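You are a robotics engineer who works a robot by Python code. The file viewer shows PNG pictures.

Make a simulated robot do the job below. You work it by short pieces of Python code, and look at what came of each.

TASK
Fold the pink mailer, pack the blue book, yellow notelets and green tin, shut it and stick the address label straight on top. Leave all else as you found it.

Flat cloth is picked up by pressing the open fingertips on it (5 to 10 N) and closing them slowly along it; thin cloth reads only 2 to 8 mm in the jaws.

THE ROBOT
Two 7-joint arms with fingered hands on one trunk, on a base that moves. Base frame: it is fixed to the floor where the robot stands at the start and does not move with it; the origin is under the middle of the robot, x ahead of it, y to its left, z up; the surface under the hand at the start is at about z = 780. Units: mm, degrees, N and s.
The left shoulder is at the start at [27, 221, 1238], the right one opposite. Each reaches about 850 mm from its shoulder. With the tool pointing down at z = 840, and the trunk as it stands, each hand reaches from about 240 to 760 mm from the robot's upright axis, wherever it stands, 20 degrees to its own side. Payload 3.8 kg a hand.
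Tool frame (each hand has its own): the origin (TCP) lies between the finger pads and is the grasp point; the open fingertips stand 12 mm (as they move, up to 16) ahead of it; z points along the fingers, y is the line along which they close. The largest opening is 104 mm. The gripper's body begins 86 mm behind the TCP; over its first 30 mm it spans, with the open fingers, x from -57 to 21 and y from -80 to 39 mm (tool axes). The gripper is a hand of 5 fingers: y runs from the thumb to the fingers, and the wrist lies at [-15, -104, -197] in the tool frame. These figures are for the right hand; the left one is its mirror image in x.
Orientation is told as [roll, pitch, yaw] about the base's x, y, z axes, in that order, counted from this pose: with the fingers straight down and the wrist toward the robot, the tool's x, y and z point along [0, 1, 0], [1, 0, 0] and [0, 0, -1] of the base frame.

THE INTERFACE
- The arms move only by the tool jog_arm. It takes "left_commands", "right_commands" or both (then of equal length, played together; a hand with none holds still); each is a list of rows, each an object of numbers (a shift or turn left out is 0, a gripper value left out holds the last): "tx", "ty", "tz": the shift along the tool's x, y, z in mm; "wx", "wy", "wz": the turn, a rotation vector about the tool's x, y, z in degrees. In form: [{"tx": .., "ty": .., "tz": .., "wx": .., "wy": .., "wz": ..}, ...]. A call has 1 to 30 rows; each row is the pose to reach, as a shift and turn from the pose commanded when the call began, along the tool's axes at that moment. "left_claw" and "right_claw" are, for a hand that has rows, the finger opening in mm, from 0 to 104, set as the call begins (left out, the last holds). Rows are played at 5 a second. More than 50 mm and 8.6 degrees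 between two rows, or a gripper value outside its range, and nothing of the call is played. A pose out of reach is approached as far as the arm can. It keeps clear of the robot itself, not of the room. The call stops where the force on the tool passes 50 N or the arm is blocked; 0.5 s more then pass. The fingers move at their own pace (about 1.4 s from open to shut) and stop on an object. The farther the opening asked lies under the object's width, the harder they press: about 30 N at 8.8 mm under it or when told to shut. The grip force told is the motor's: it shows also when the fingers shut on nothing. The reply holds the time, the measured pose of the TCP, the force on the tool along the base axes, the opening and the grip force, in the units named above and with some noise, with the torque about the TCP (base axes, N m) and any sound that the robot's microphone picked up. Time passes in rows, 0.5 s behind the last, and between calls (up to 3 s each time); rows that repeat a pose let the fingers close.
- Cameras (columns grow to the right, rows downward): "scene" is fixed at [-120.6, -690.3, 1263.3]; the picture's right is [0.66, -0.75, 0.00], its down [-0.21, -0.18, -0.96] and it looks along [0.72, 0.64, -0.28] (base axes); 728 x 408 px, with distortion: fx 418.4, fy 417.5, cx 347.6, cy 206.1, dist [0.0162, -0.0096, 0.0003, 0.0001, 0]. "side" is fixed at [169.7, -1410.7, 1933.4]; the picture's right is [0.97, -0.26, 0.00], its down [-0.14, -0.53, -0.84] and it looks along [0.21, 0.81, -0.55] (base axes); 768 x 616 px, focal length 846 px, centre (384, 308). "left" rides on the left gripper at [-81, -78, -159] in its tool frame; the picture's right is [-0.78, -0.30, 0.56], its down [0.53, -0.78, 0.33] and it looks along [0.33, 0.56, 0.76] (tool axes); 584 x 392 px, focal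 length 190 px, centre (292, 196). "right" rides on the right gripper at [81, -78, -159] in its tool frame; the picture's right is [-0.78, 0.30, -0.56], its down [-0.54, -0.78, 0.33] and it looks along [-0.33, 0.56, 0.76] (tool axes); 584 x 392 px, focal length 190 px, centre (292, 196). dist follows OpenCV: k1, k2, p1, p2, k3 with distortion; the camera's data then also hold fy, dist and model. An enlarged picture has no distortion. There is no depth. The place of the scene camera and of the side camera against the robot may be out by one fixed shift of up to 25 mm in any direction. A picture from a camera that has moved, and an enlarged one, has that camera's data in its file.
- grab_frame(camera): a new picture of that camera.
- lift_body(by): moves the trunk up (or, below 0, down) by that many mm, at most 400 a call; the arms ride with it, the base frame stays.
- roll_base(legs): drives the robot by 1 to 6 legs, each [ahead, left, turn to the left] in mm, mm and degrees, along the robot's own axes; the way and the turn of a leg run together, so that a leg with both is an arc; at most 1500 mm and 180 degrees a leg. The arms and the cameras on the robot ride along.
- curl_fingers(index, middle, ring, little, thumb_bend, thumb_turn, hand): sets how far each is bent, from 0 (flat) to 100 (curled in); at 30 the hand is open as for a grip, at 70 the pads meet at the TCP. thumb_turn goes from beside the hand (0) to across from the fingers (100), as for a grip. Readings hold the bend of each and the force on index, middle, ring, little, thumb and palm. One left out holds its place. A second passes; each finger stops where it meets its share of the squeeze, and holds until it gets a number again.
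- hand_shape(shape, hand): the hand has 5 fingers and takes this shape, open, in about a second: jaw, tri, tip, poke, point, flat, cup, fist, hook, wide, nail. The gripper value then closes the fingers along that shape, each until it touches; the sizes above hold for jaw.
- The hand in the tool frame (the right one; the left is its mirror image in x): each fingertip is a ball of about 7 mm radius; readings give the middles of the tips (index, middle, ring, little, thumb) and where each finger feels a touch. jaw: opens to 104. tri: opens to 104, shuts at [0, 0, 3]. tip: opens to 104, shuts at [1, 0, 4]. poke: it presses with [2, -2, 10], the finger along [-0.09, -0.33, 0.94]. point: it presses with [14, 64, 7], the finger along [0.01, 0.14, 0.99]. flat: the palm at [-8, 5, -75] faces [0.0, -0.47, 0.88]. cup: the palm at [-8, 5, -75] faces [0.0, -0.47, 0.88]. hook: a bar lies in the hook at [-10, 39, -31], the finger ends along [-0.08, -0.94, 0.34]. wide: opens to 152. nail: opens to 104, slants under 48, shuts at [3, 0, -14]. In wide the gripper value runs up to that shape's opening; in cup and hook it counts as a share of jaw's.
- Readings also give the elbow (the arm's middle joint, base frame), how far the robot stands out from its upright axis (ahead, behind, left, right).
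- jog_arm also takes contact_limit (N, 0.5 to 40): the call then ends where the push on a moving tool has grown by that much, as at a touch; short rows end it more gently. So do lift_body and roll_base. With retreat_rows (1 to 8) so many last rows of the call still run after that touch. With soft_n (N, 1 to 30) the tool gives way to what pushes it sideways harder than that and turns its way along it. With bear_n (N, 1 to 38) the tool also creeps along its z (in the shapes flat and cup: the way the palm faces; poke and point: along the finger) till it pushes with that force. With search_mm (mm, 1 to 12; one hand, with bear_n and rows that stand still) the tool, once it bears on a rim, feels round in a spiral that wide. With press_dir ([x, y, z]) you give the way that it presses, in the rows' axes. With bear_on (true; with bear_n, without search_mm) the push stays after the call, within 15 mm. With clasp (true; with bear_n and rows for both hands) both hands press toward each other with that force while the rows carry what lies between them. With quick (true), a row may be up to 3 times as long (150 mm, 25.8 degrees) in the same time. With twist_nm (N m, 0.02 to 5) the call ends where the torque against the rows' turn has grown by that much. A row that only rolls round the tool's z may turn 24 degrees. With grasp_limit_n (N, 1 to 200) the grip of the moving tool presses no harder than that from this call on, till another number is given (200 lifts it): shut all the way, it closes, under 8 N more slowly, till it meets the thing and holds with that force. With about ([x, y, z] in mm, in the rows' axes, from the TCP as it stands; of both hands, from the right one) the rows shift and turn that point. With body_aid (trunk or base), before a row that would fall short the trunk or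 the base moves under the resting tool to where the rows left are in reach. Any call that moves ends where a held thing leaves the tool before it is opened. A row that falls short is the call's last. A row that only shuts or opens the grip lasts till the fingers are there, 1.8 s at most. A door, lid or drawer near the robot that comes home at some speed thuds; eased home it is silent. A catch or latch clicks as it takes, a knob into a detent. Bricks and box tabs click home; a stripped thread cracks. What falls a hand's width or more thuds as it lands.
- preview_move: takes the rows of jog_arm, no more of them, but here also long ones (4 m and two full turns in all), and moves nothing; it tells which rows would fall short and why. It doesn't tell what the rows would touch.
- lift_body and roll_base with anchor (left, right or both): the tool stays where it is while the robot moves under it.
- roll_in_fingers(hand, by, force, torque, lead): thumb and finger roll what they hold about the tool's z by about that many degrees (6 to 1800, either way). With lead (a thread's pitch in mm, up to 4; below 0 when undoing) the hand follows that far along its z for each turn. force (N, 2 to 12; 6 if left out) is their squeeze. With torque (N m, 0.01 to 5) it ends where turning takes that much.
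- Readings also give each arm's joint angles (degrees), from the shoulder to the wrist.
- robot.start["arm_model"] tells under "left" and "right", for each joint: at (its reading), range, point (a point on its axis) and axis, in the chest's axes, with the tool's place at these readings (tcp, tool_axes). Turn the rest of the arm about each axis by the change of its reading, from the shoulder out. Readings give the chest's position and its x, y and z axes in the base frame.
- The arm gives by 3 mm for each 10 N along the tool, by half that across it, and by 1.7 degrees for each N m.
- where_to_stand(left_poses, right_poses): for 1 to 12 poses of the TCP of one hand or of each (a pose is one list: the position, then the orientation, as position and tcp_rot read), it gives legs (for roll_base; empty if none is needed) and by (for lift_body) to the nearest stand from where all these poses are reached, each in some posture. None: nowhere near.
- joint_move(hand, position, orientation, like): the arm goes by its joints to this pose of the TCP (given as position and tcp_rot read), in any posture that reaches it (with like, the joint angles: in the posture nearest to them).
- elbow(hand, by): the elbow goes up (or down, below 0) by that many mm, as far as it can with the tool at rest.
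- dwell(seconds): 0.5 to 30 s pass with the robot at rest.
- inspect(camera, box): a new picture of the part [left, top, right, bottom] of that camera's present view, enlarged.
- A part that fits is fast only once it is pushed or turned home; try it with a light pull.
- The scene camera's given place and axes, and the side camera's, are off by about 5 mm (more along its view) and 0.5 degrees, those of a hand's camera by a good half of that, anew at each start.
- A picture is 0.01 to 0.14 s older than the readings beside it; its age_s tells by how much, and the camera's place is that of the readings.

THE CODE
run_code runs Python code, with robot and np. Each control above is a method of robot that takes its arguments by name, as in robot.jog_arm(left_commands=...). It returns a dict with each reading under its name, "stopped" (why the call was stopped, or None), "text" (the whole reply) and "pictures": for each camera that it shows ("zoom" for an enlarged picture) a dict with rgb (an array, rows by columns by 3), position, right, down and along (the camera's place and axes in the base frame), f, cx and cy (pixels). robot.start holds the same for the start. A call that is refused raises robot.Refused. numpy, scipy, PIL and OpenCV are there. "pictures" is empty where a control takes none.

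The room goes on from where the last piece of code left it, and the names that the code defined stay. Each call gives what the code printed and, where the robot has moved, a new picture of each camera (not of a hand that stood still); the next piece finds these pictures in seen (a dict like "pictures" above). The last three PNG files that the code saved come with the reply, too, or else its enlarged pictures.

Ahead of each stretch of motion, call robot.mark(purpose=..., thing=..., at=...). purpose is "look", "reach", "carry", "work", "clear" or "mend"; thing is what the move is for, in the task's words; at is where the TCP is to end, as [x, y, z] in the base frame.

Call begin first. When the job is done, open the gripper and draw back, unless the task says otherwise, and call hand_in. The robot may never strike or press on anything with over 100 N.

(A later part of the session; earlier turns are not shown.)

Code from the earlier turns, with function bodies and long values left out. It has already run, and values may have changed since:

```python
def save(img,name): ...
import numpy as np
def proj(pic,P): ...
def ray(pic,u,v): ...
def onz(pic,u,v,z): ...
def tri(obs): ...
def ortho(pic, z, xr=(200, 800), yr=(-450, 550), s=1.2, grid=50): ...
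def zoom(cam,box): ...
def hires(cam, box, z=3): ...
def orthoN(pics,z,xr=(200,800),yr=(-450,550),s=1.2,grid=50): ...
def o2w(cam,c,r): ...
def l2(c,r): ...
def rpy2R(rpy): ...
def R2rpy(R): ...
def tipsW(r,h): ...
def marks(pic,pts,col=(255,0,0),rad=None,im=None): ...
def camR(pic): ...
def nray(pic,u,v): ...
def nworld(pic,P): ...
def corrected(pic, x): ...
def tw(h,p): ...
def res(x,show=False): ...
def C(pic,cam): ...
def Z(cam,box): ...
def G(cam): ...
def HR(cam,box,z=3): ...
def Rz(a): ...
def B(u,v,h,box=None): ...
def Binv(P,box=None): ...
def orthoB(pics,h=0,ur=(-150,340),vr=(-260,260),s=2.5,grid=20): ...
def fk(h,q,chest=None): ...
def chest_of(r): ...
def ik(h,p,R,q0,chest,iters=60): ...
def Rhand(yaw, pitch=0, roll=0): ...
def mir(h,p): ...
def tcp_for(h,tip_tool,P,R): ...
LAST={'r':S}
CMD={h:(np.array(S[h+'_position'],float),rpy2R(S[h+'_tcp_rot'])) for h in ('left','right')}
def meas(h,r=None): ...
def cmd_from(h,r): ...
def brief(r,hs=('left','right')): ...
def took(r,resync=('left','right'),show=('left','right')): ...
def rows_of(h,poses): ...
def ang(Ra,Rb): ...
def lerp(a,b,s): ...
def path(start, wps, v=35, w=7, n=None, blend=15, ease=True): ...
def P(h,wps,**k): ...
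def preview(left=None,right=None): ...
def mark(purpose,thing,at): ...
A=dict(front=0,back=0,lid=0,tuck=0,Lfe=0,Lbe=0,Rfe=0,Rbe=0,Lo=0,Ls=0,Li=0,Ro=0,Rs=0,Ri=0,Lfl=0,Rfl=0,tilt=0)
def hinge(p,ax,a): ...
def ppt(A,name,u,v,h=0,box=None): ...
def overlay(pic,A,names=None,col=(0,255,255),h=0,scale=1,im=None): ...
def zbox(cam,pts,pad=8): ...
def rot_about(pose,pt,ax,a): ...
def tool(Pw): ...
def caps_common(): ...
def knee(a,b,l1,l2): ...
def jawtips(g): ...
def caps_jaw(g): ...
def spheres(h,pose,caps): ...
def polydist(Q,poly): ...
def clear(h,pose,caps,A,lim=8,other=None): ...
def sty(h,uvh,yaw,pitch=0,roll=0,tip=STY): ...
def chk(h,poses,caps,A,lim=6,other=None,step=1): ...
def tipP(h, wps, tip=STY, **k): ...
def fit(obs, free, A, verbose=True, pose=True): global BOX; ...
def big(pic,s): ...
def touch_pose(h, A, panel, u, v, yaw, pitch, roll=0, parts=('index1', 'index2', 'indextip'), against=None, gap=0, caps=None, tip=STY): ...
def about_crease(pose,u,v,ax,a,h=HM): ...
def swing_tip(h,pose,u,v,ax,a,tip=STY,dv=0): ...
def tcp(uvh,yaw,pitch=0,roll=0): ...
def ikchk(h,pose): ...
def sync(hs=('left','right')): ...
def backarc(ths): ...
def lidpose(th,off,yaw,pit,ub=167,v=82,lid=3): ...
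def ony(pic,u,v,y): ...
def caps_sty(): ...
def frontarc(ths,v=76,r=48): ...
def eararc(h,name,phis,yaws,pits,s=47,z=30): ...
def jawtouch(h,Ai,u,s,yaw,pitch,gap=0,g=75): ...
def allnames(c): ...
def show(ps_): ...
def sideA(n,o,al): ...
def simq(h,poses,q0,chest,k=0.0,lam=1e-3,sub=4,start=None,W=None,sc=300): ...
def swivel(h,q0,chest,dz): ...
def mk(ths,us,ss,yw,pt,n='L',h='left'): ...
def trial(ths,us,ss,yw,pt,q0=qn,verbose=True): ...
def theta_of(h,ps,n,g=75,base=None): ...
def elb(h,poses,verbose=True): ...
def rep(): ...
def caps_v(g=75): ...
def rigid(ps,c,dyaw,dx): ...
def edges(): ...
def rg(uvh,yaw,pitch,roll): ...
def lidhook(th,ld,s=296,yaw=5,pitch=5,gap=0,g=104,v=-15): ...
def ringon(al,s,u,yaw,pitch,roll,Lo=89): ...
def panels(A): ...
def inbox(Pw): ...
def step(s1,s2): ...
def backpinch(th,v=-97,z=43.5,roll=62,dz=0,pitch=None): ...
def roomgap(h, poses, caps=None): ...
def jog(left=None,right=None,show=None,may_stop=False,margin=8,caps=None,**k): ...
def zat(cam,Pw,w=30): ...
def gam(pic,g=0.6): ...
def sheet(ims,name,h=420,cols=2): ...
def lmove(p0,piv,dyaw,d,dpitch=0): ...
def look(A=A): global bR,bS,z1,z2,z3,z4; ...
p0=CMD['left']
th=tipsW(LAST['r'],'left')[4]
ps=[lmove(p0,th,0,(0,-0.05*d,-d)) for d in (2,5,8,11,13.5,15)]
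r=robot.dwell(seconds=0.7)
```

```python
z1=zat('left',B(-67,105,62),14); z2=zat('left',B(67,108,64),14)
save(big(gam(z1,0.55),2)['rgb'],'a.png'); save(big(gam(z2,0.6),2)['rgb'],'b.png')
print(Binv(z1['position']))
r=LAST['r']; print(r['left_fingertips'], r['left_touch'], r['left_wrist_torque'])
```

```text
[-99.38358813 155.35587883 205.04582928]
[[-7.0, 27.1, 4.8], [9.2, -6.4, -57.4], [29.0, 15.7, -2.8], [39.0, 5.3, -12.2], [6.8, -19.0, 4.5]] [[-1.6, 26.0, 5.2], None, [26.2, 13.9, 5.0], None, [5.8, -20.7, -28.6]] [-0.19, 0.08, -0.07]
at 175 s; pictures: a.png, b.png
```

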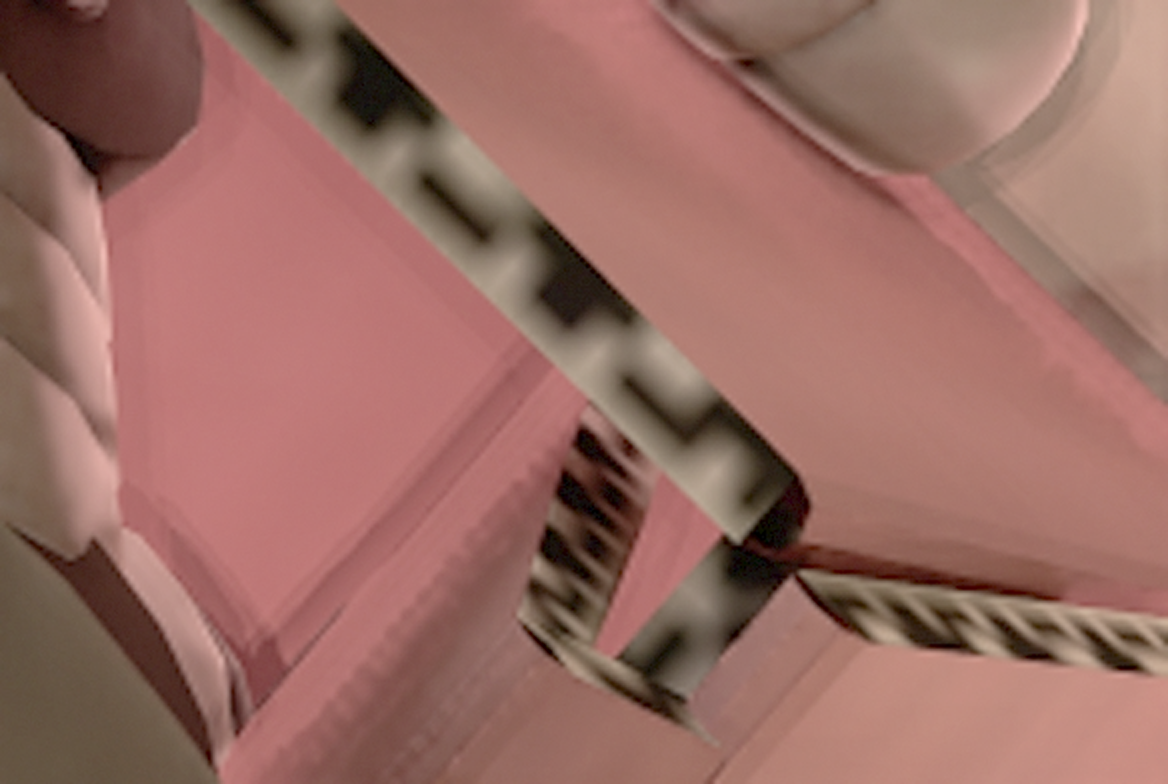

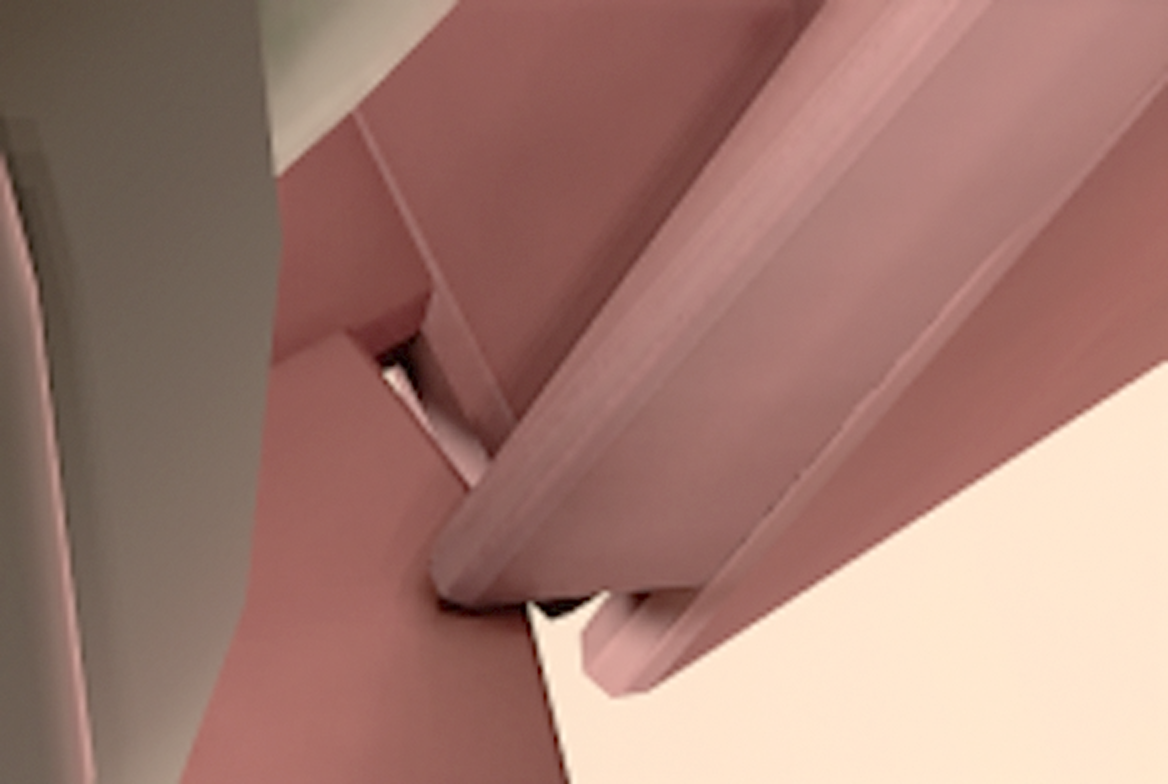

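```python
r=robot.curl_fingers(hand='left',ring=52,little=90); LAST['r']=r; brief(r)
r=robot.dwell(seconds=0.6); LAST['r']=r; brief(r,['left'])
A.update(Ls=40,Li=125)
look()
```

```text
t 175.5 stopped: None
  left p [327.1, -75.5, 806.9] uvh [-59.6 101.4  23.3] rot [-7.6, 14.9, -104.6] F [-5.2, 2.7, 0.0] gap 33.2 grip 12.1 ff [4.0, 0.1, 0.0, 8.4, 11.6, 0.0] q [38, 17, -44, 79, 58, -93, -63]
  right p [482.7, -251.9, 825.1] uvh [ 71.6 -93.8  41.5] rot [56.4, 0.7, 8.8] F [4.0, -1.9, 8.1] gap 0.1 grip 23.8 ff [17.5, 2.5, 3.4, 0.1, 20.8, 0.1] q [40, 31, -47, 55, 118, -41, -17]
  | stops so far: 2
t 176.1 stopped: None
  left p [327.1, -75.5, 806.9] uvh [-59.6 101.4  23.3] rot [-7.9, 14.9, -104.7] F [-4.2, 3.6, 0.9] gap 33.2 grip 11.6 ff [3.9, 0.2, 0.0, 7.9, 11.5, 0.1] q [38, 17, -44, 79, 58, -93, -63]
  | stops so far: 2
bend [54.0, 100.0, 52.0, 78.0, 68.0, 100.0] meanF [-4.21, 2.83, 0.14] [3.51, -2.21, 8.42]
[[-76.2  81.   12.7]
 [-46.9  87.5  78.7]
 [-44.6  60.9  13.8]
 [-22.8  90.7  42.1]
 [-46.5 117.4  23. ]]
touch [[-70.1, 80.5, 12.2], None, None, [-19.8, 96.1, 36.5], [-46.2, 110.3, 56.9]]
at 176 s; pictures: scene, side, s.png, r.png, a.png
```

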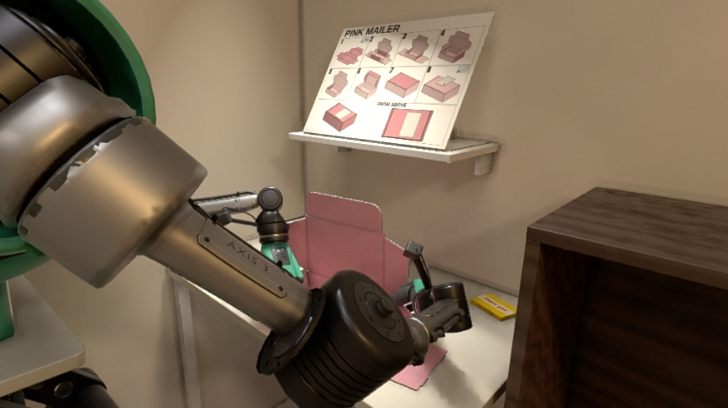

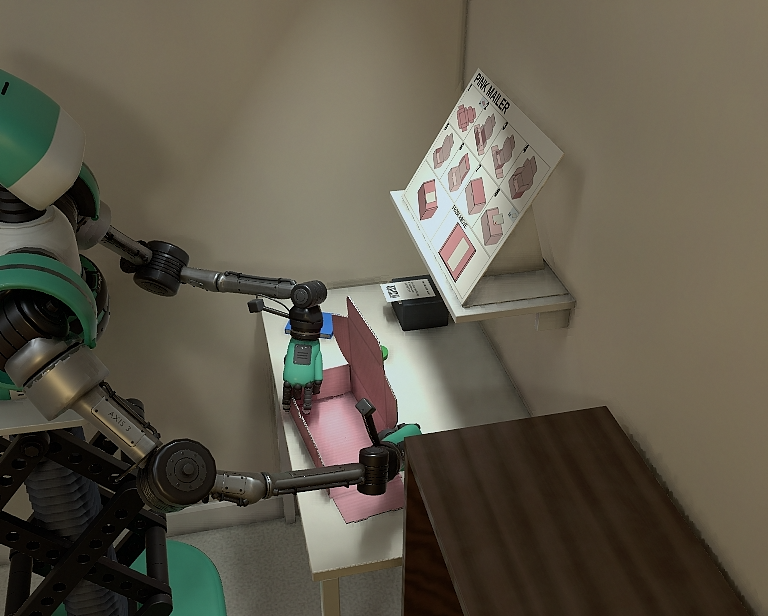

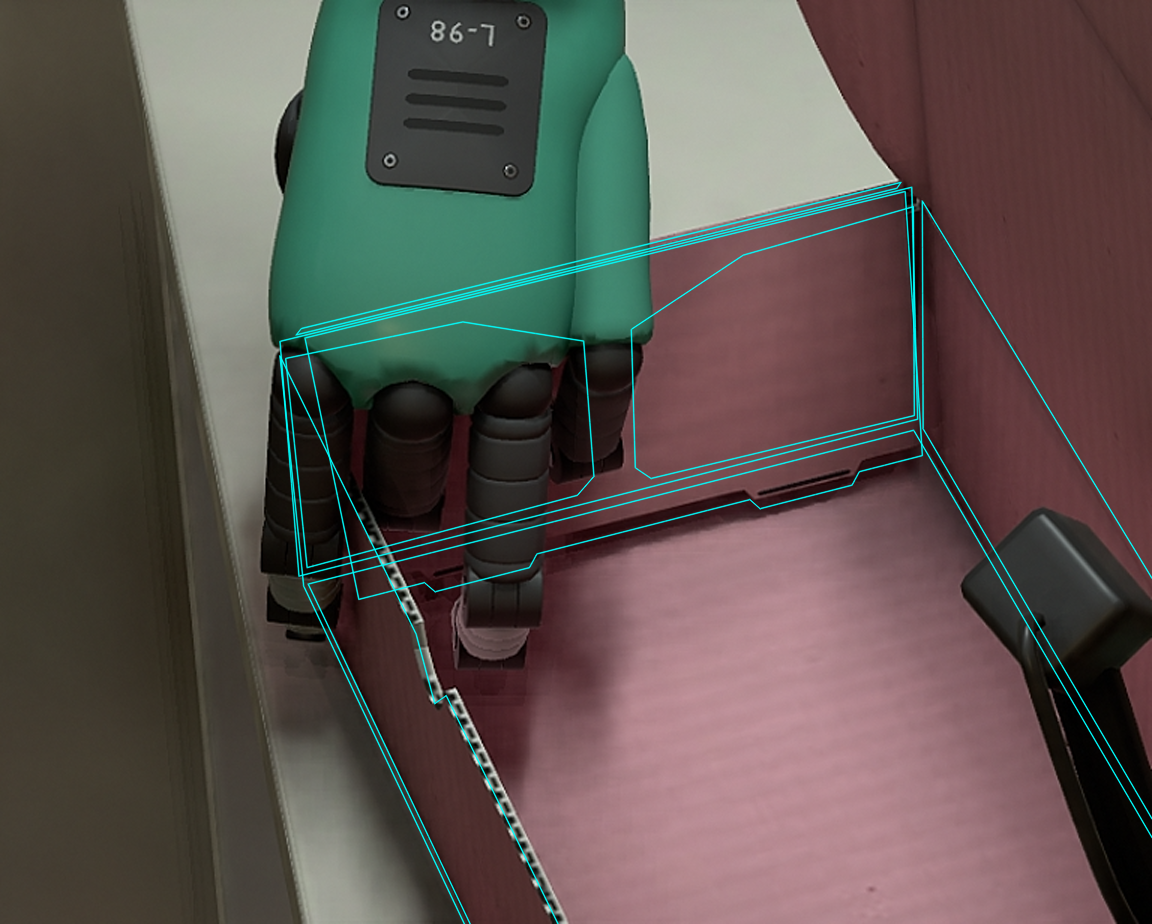

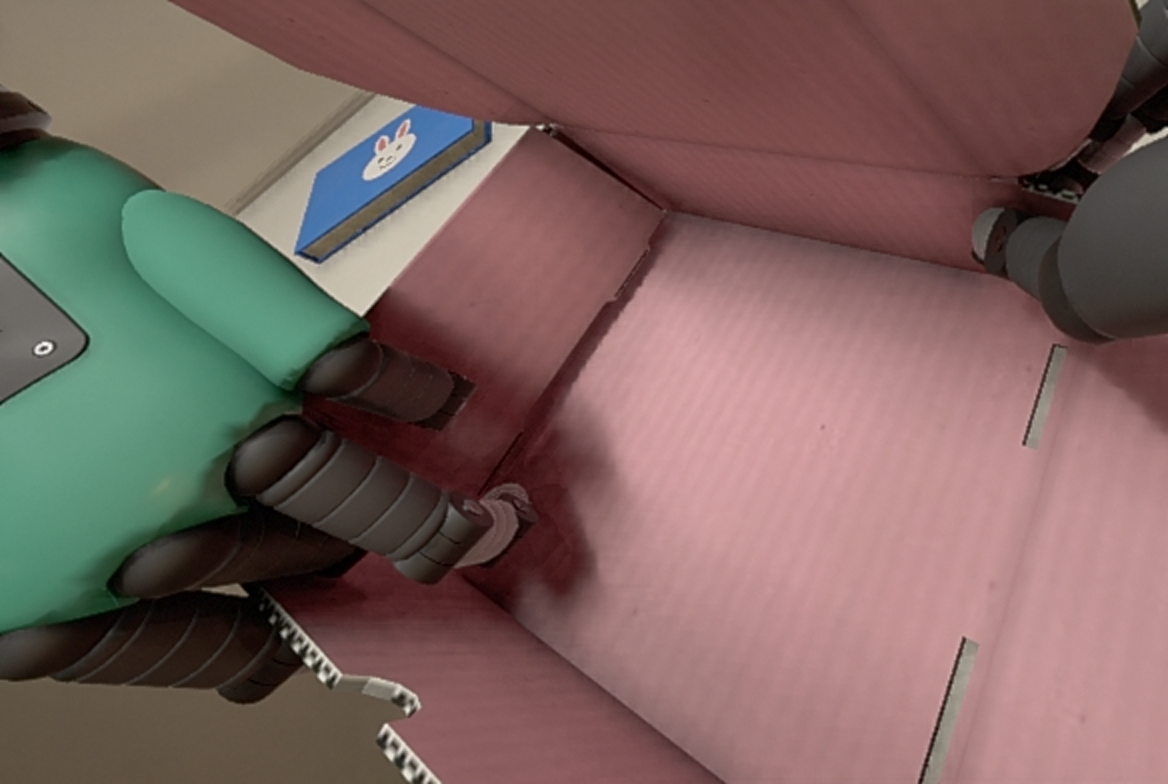

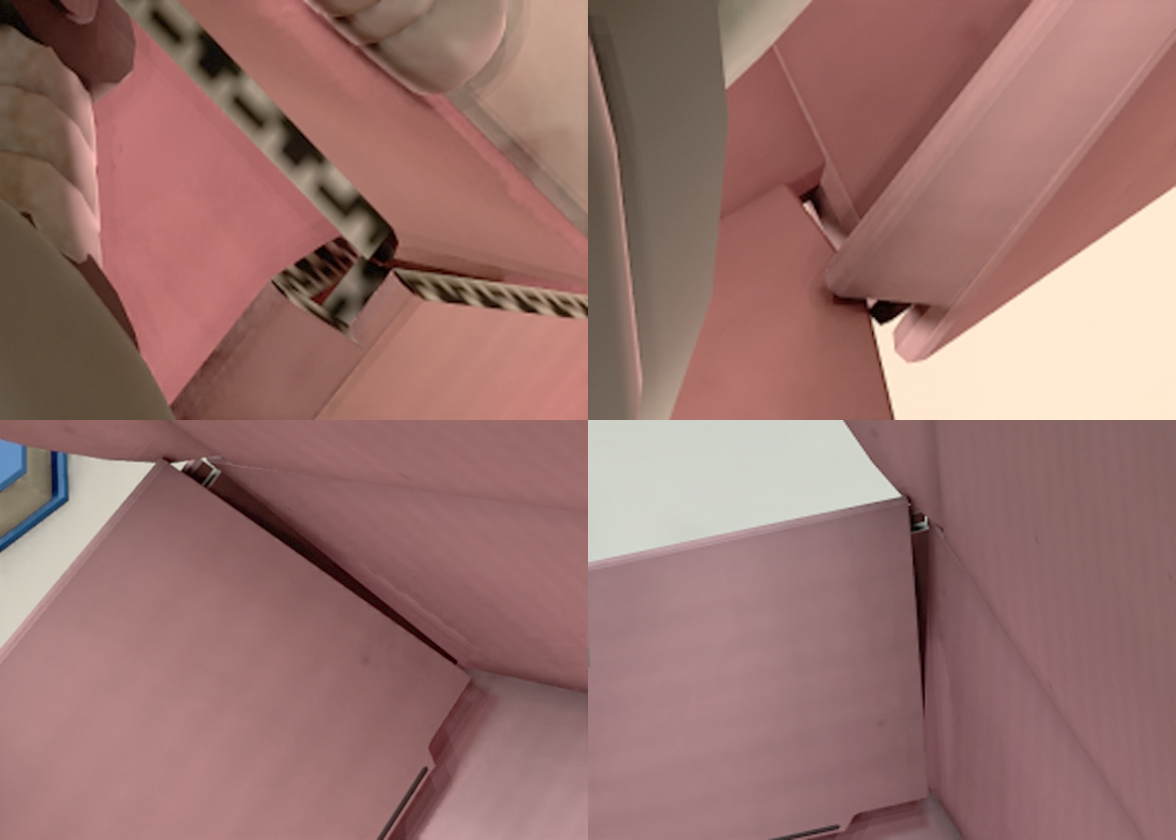

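```python
r=robot.curl_fingers(hand='left',ring=90); LAST['r']=r; brief(r)
r=robot.dwell(seconds=0.6); LAST['r']=r; brief(r,['left'])
A.update(Ls=60,Li=118)
look()
```

```text
t 177.2 stopped: None
  left p [327.3, -75.9, 807.0] uvh [-59.5 101.   23.4] rot [-7.6, 14.8, -104.6] F [-3.5, 2.3, 0.3] gap 33.1 grip 12.7 ff [3.8, 0.1, 5.6, 4.6, 11.7, 0.0] q [38, 17, -44, 79, 58, -93, -63]
  right p [482.7, -251.9, 825.1] uvh [ 71.6 -93.8  41.5] rot [56.4, 0.7, 8.8] F [3.8, -2.1, 8.5] gap 0.1 grip 24.4 ff [17.6, 2.4, 3.3, 0.1, 20.9, 0.0] q [40, 31, -47, 55, 118, -41, -17]
  | stops so far: 2
t 177.9 stopped: None
  left p [328.0, -75.4, 807.8] uvh [-58.7 101.4  24.2] rot [-7.7, 15.0, -104.8] F [-2.7, 1.7, 0.1] gap 33.2 grip 14.0 ff [3.9, 0.0, 6.9, 4.6, 12.9, 0.1] q [38, 16, -44, 79, 58, -93, -63]
  | stops so far: 2
bend [54.0, 100.0, 77.0, 79.0, 65.0, 100.0] meanF [-3.03, 1.28, 0.27] [3.17, -2.1, 8.72]
[[-74.8  82.1  14. ]
 [-46.3  87.4  79.6]
 [-33.   89.6  37. ]
 [-22.5  92.7  45.6]
 [-45.  118.9  24.9]]
touch [[-69.4, 82.0, 13.8], None, [-35.9, 96.1, 33.5], [-19.2, 98.9, 40.6], [-45.1, 110.9, 59.4]]
at 178 s; pictures: scene, side, s.png, r.png, a.png
```

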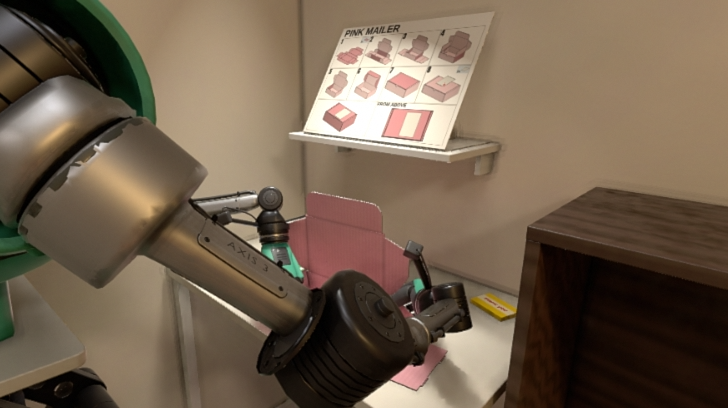

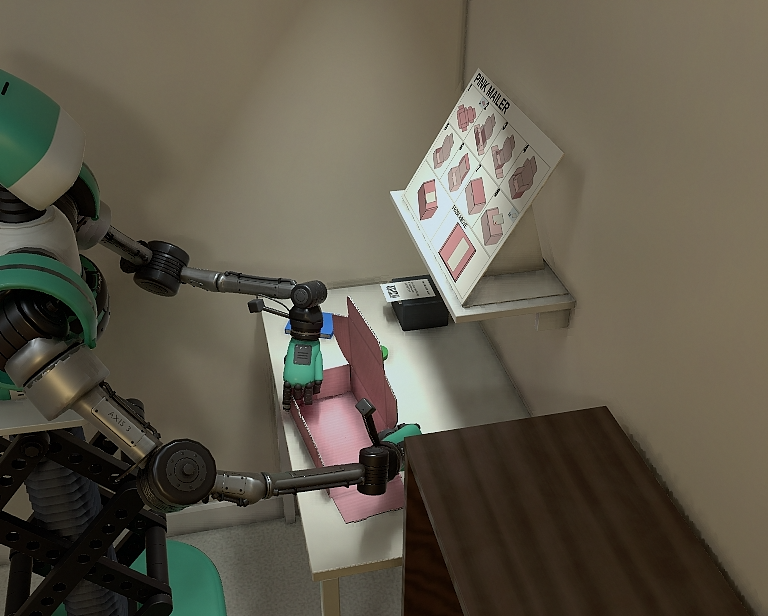

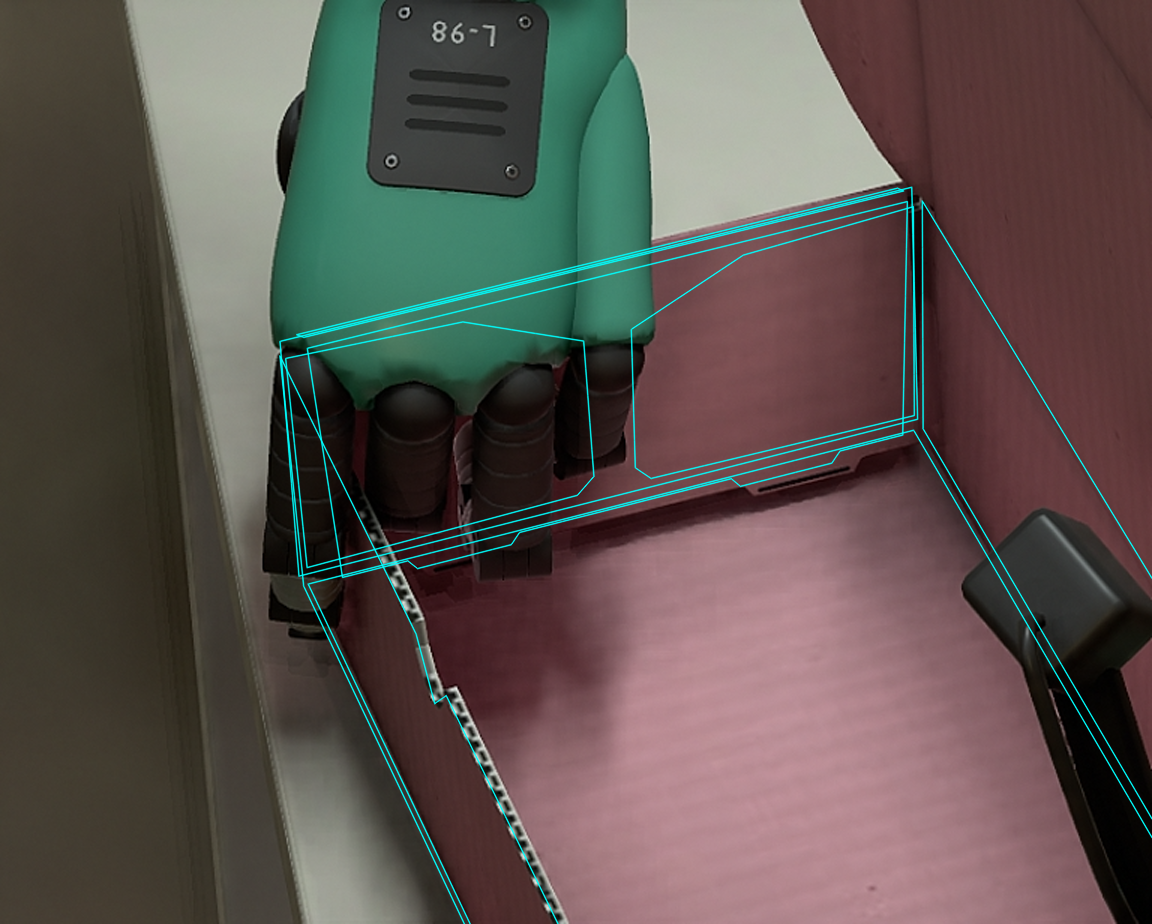

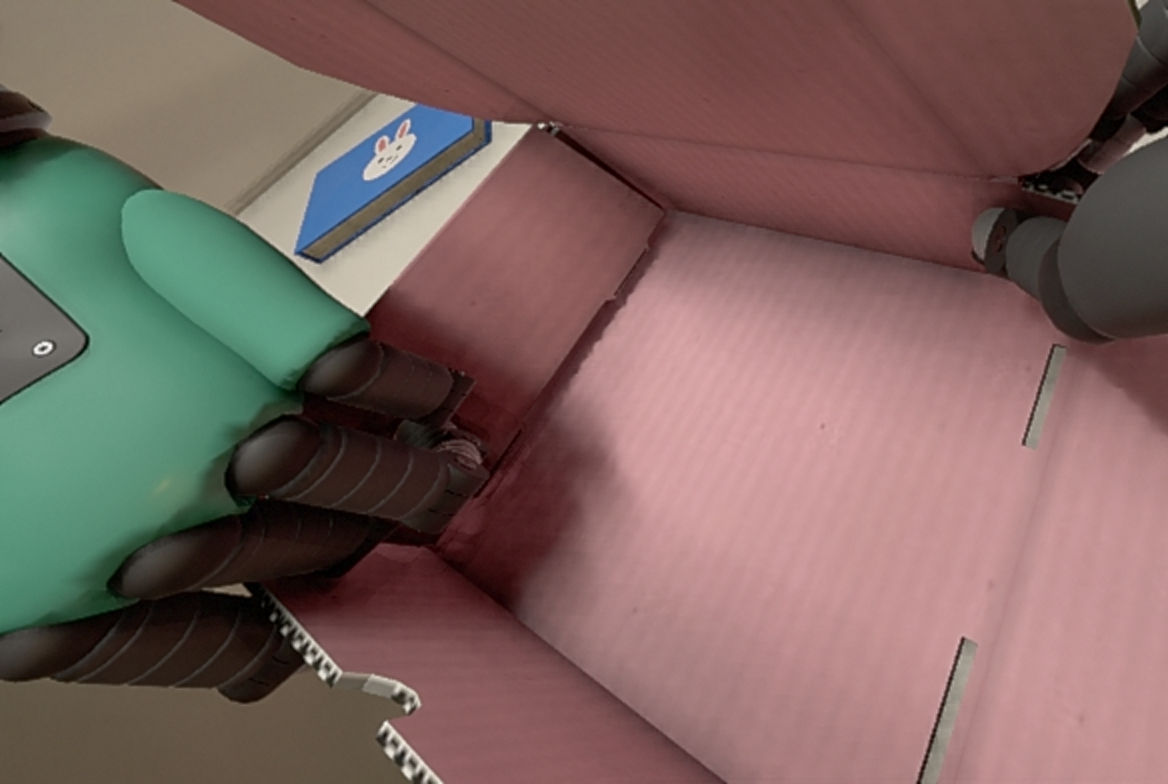

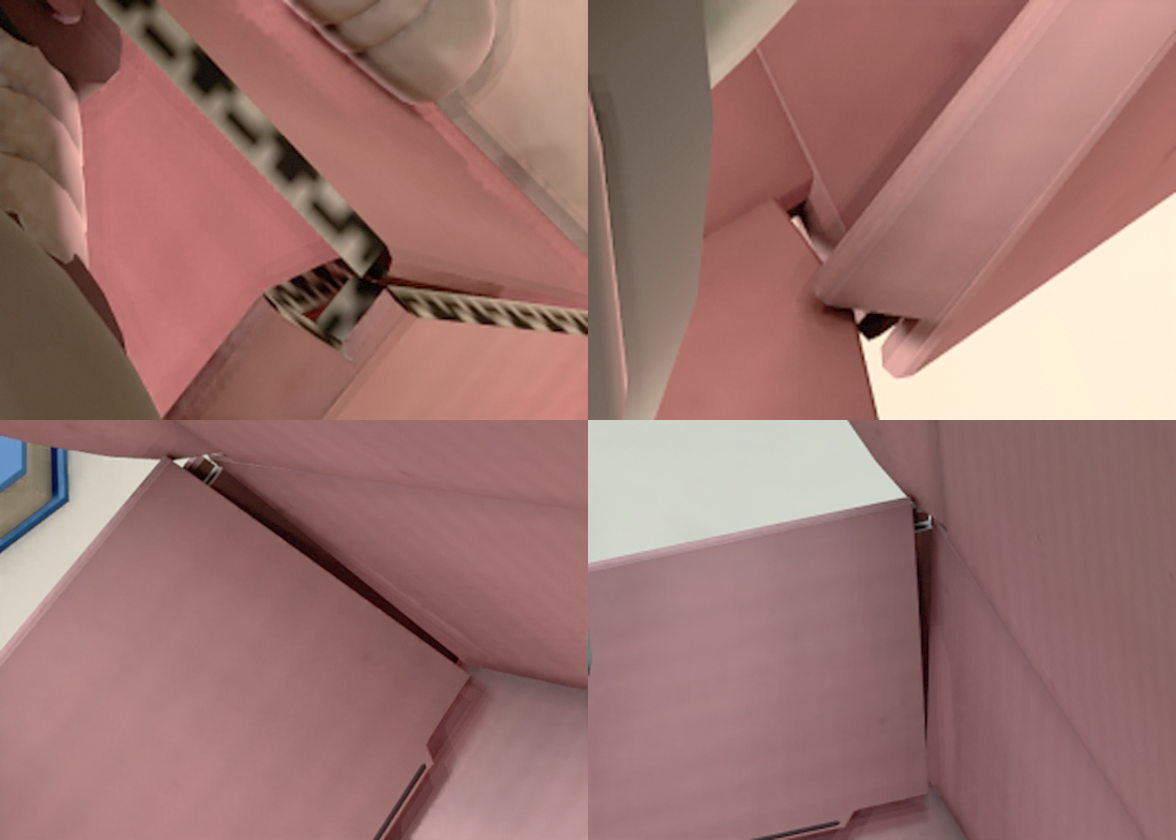

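```python
p0=CMD['left']; piv=B(-45,111,59)
ps=[lmove(p0,piv,0,(0,0,-d),dp) for d,dp in ((1.5,1),(3.5,2.2),(5.5,3.4),(7.5,4.5),(8.5,5))]
for q in ps[-1:]: print(Binv(q[0]+np.array(LAST['r']['left_fingertips'])@q[1].T).round(1))
o=elb('left',ps)
mark('work','pink mailer left side wall',ps[-1][0])
r=jog(left=ps+[ps[-1]]*2,show=['left','right'],may_stop=True,caps=caps_v())
look()
```

```text
[[-73.6  86.2   1.6]
 [-45.1  85.7  67.4]
 [-31.9  92.   25.2]
 [-21.4  94.3  34.1]
 [-44.2 122.1  15.9]]
left elbow x 109.0 114.0 y 136.0 143.0 z 1014.0 1017.0 q end [ 40.  15. -47.  75.  54. -94. -61.] margin [105.  38. 100.  66. 107.  21. 110.]
t 179.5 stopped: None
  left p [327.2, -73.8, 804.3] uvh [-59.3 103.1  20.7] rot [-8.7, 18.9, -105.1] F [-7.2, 4.1, 17.0] gap 35.2 grip 17.3 ff [4.3, 0.1, 8.1, 4.1, 19.1, 0.0] q [40, 15, -46, 77, 55, -94, -61]
  right p [482.5, -251.9, 825.3] uvh [ 71.4 -93.8  41.7] rot [56.3, 0.6, 8.7] F [6.7, -3.2, 6.7] gap 0.1 grip 23.6 ff [18.7, 2.8, 3.4, 0.2, 19.3, 0.0] q [41, 31, -47, 55, 118, -41, -17]
  | left joints allow a turn about the tool's z of: [60.0, -160.0]
  | stops so far: 2
bend [54.0, 100.0, 77.0, 80.0, 64.0, 100.0] meanF [-7.04, 4.04, 17.07] [6.76, -1.85, 6.13]
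[[-75.6  83.2   8.3]
 [-47.4  85.3  75.1]
 [-33.4  91.2  34.6]
 [-23.3  95.   43.5]
 [-45.4 121.9  23.2]]
touch [[-70.8, 83.6, 8.8], None, [-36.9, 99.0, 31.8], [-20.5, 99.0, 39.6], [-45.0, 112.2, 59.4]]
at 180 s; pictures: scene, left, side, s.png, r.png, a.png
```

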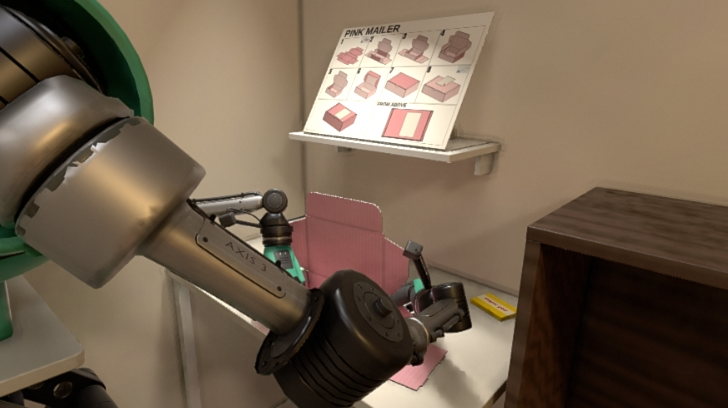

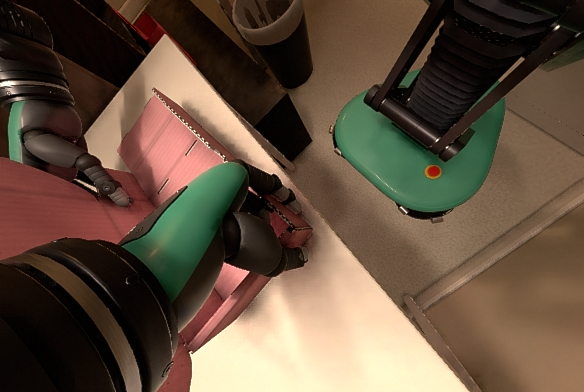

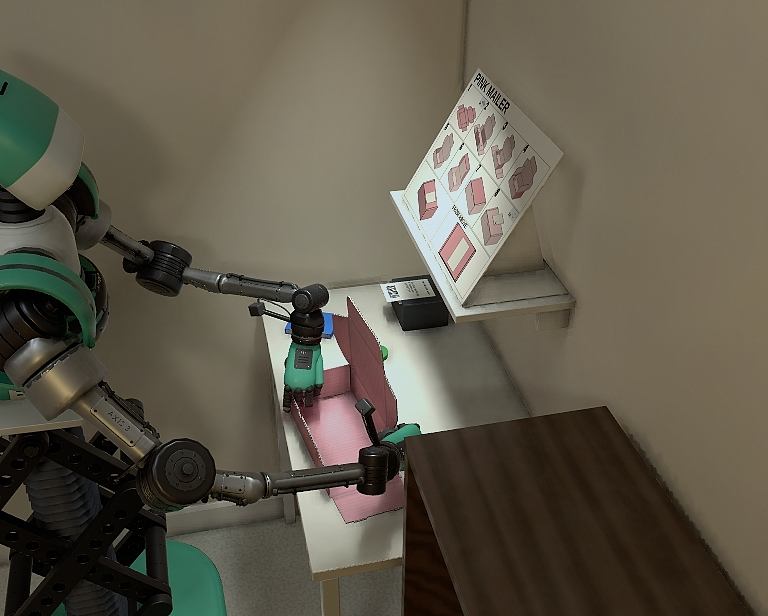

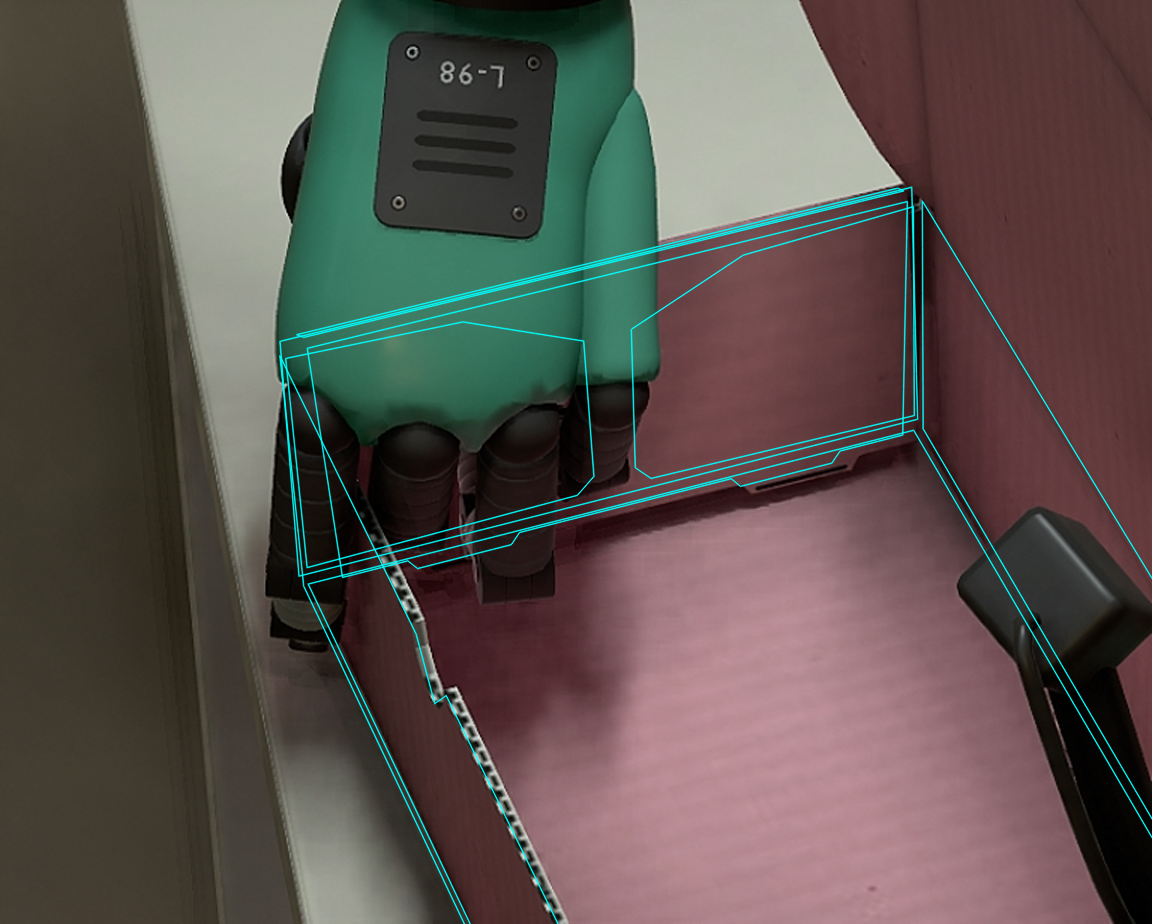

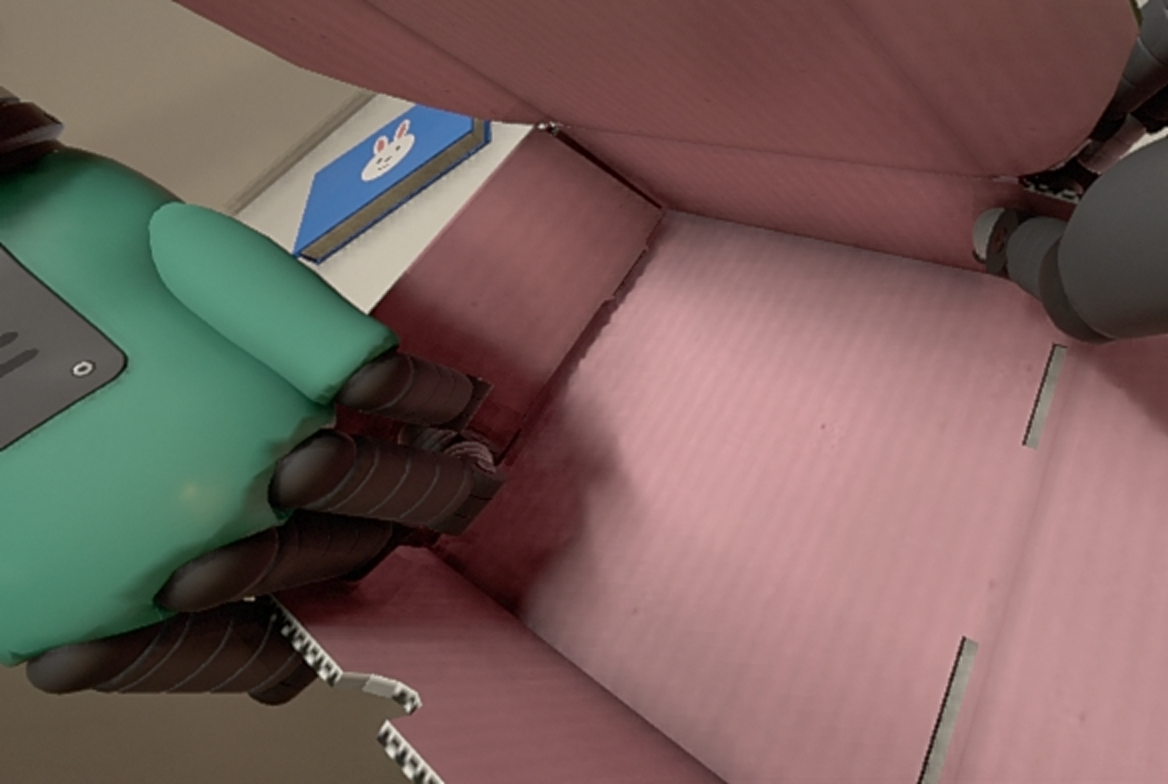

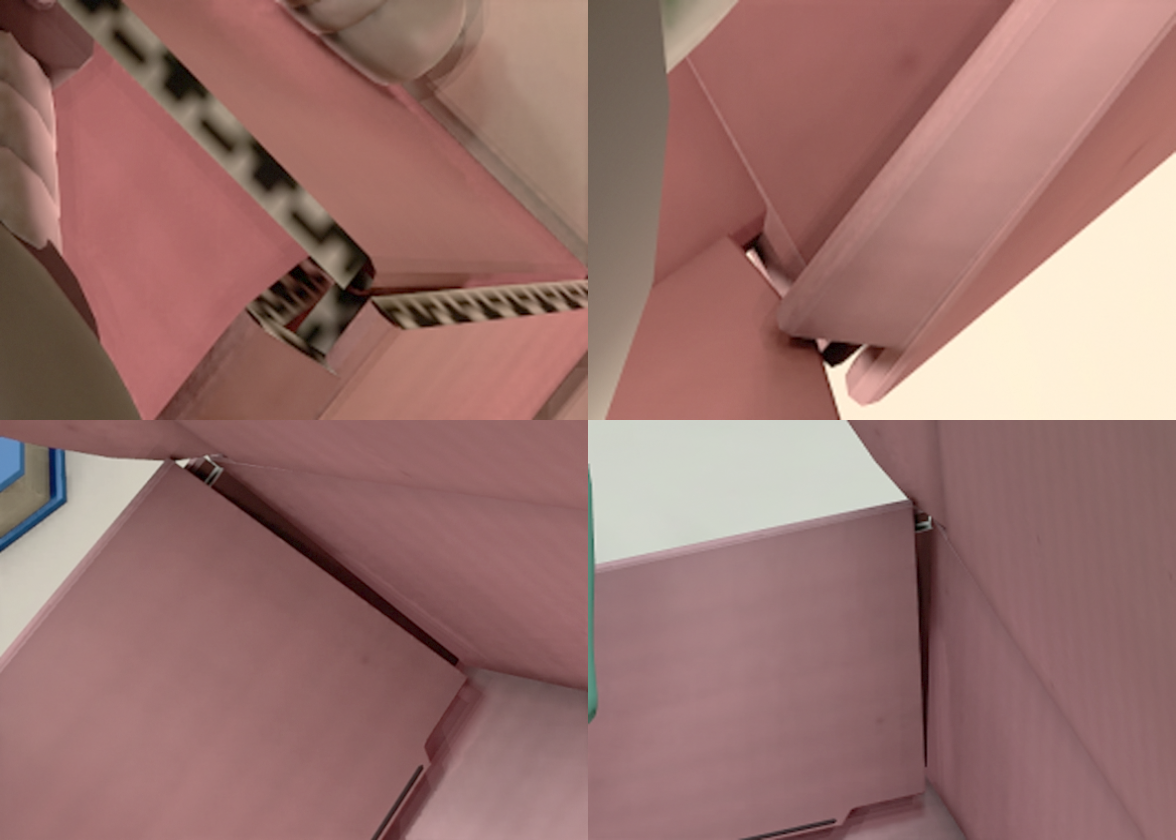

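```python
z3=zat('right',B(40,95,5),20); z4=zat('side',B(40,95,5),13); z5=zat('scene',B(40,95,25),14)
save(big(gam(z3,0.55),1.7)['rgb'],'a.png'); save(big(gam(z4,0.55),1.3)['rgb'],'b.png')
z1=zat('left',B(-67,105,62),14); save(big(gam(z1,0.55),2)['rgb'],'c.png')
```

```text
at 180 s; pictures: a.png, b.png, c.png
```

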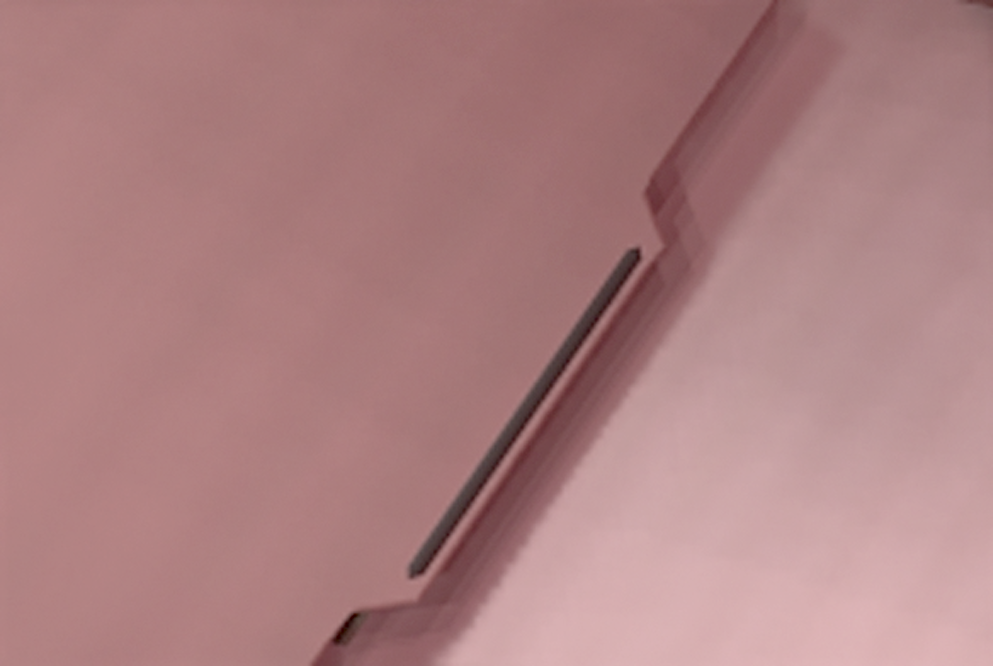

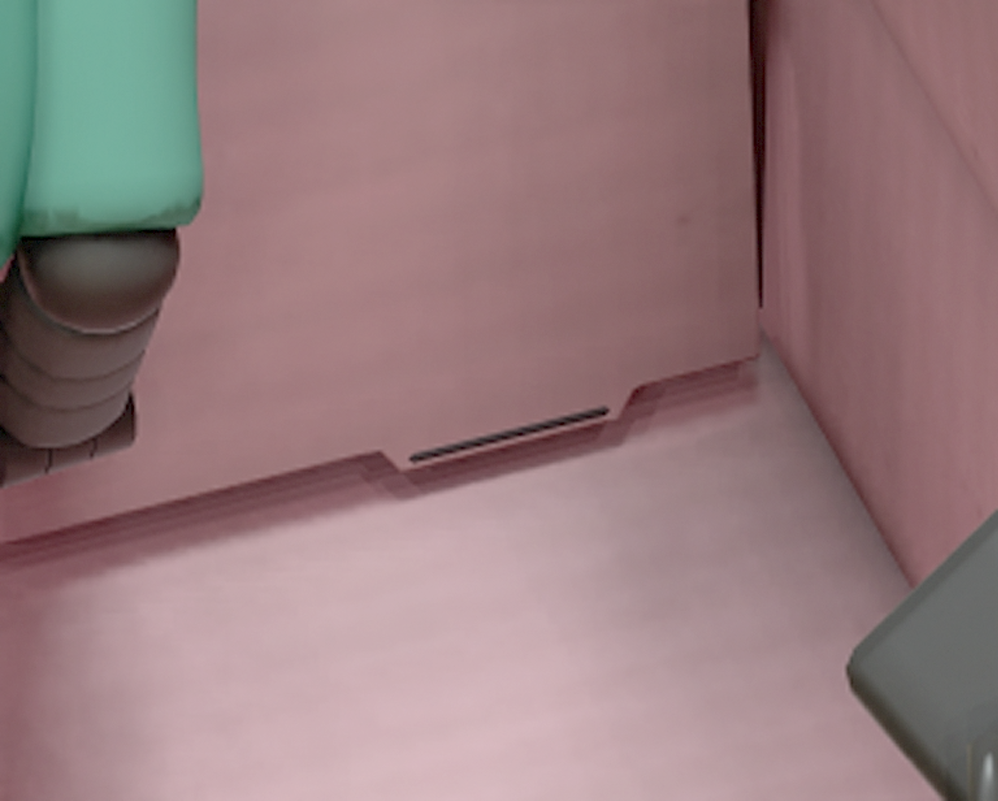

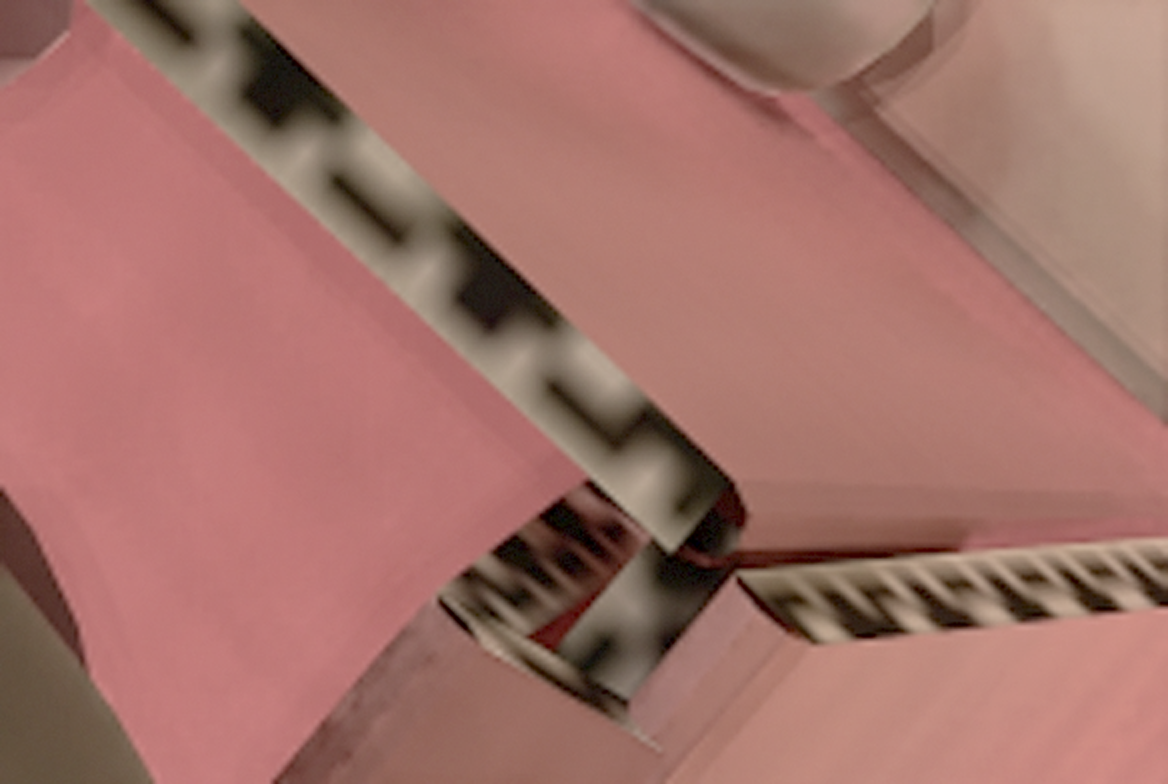

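```python
r=LAST['r']; m0=meas('left',r); TT=np.array([[-7,27,4.8],[10,-5,-29.5],[10,21,-21.5],[27,56,0],[43,52,-16],[5,-18,4]],float)
def pts(ps): return Binv(ps[0]+TT@ps[1].T).round(1)
print(pts(m0))
def lpose(pitch,thumb,dyaw=0):
    q=lmove(m0,m0[0],0,(0,0,0),pitch-19); q=rot_about(q,q[0],(0,0,1),dyaw)
    return (B(*thumb)-q[1]@TT[5],q[1])
for pit in (0,-6,-12):
    q=lpose(pit,(-45.5,119.5,38)); print(pit); print(pts(q)); print(R2rpy(q[1]).round(1))
    ps=P('left',[q],v=12,w=5); o=elb('left',ps)
```

```text
[[-75.7  83.6   8.5]
 [-47.7  93.7  48.5]
 [-57.2  73.8  32.6]
 [-54.5  45.2  -1.3]
 [-37.9  37.6  12.7]
 [-48.1 118.6  22.1]]
0
[[-73.1  82.   36.5]
 [-45.  104.6  71.1]
 [-54.6  80.6  62.5]
 [-51.9  42.5  39.8]
 [-35.2  39.9  55.5]
 [-45.5 119.5  38. ]]
[  -1.5    1.3 -103.8]
left elbow x 81.0 108.0 y 143.0 171.0 z 1004.0 1014.0 q end [ 33.  21. -35.  84.  67. -88. -71.] margin [ 99.  39. 102.  60.  97.  22. 101.]
-6
[[-73.1  82.   40.5]
 [-45.  108.1  72.4]
 [-54.6  83.4  66.4]
 [-51.9  43.1  47.8]
 [-35.2  42.2  63.7]
 [-45.5 119.5  38. ]]
[   0.7   -4.3 -103.9]
left elbow x 71.0 107.0 y 143.0 177.0 z 999.0 1014.0 q end [ 30.  22. -32.  85.  72. -86. -76.] margin [ 96.  39. 102.  59.  92.  22.  96.]
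-12
[[-73.1  82.5  44.4]
 [-45.  111.8  73.4]
 [-54.6  86.5  70.1]
 [-51.9  44.5  55.8]
 [-35.2  45.3  71.6]
 [-45.5 119.5  38. ]]
[   2.9   -9.9 -104.2]
left elbow x 61.0 107.0 y 144.0 180.0 z 995.0 1014.0 q end [ 28.  22. -29.  84.  76. -85. -80.] margin [ 94.  39. 102.  60.  88.  22.  92.]
at 180 s; pictures: none, as the robot has not moved
```

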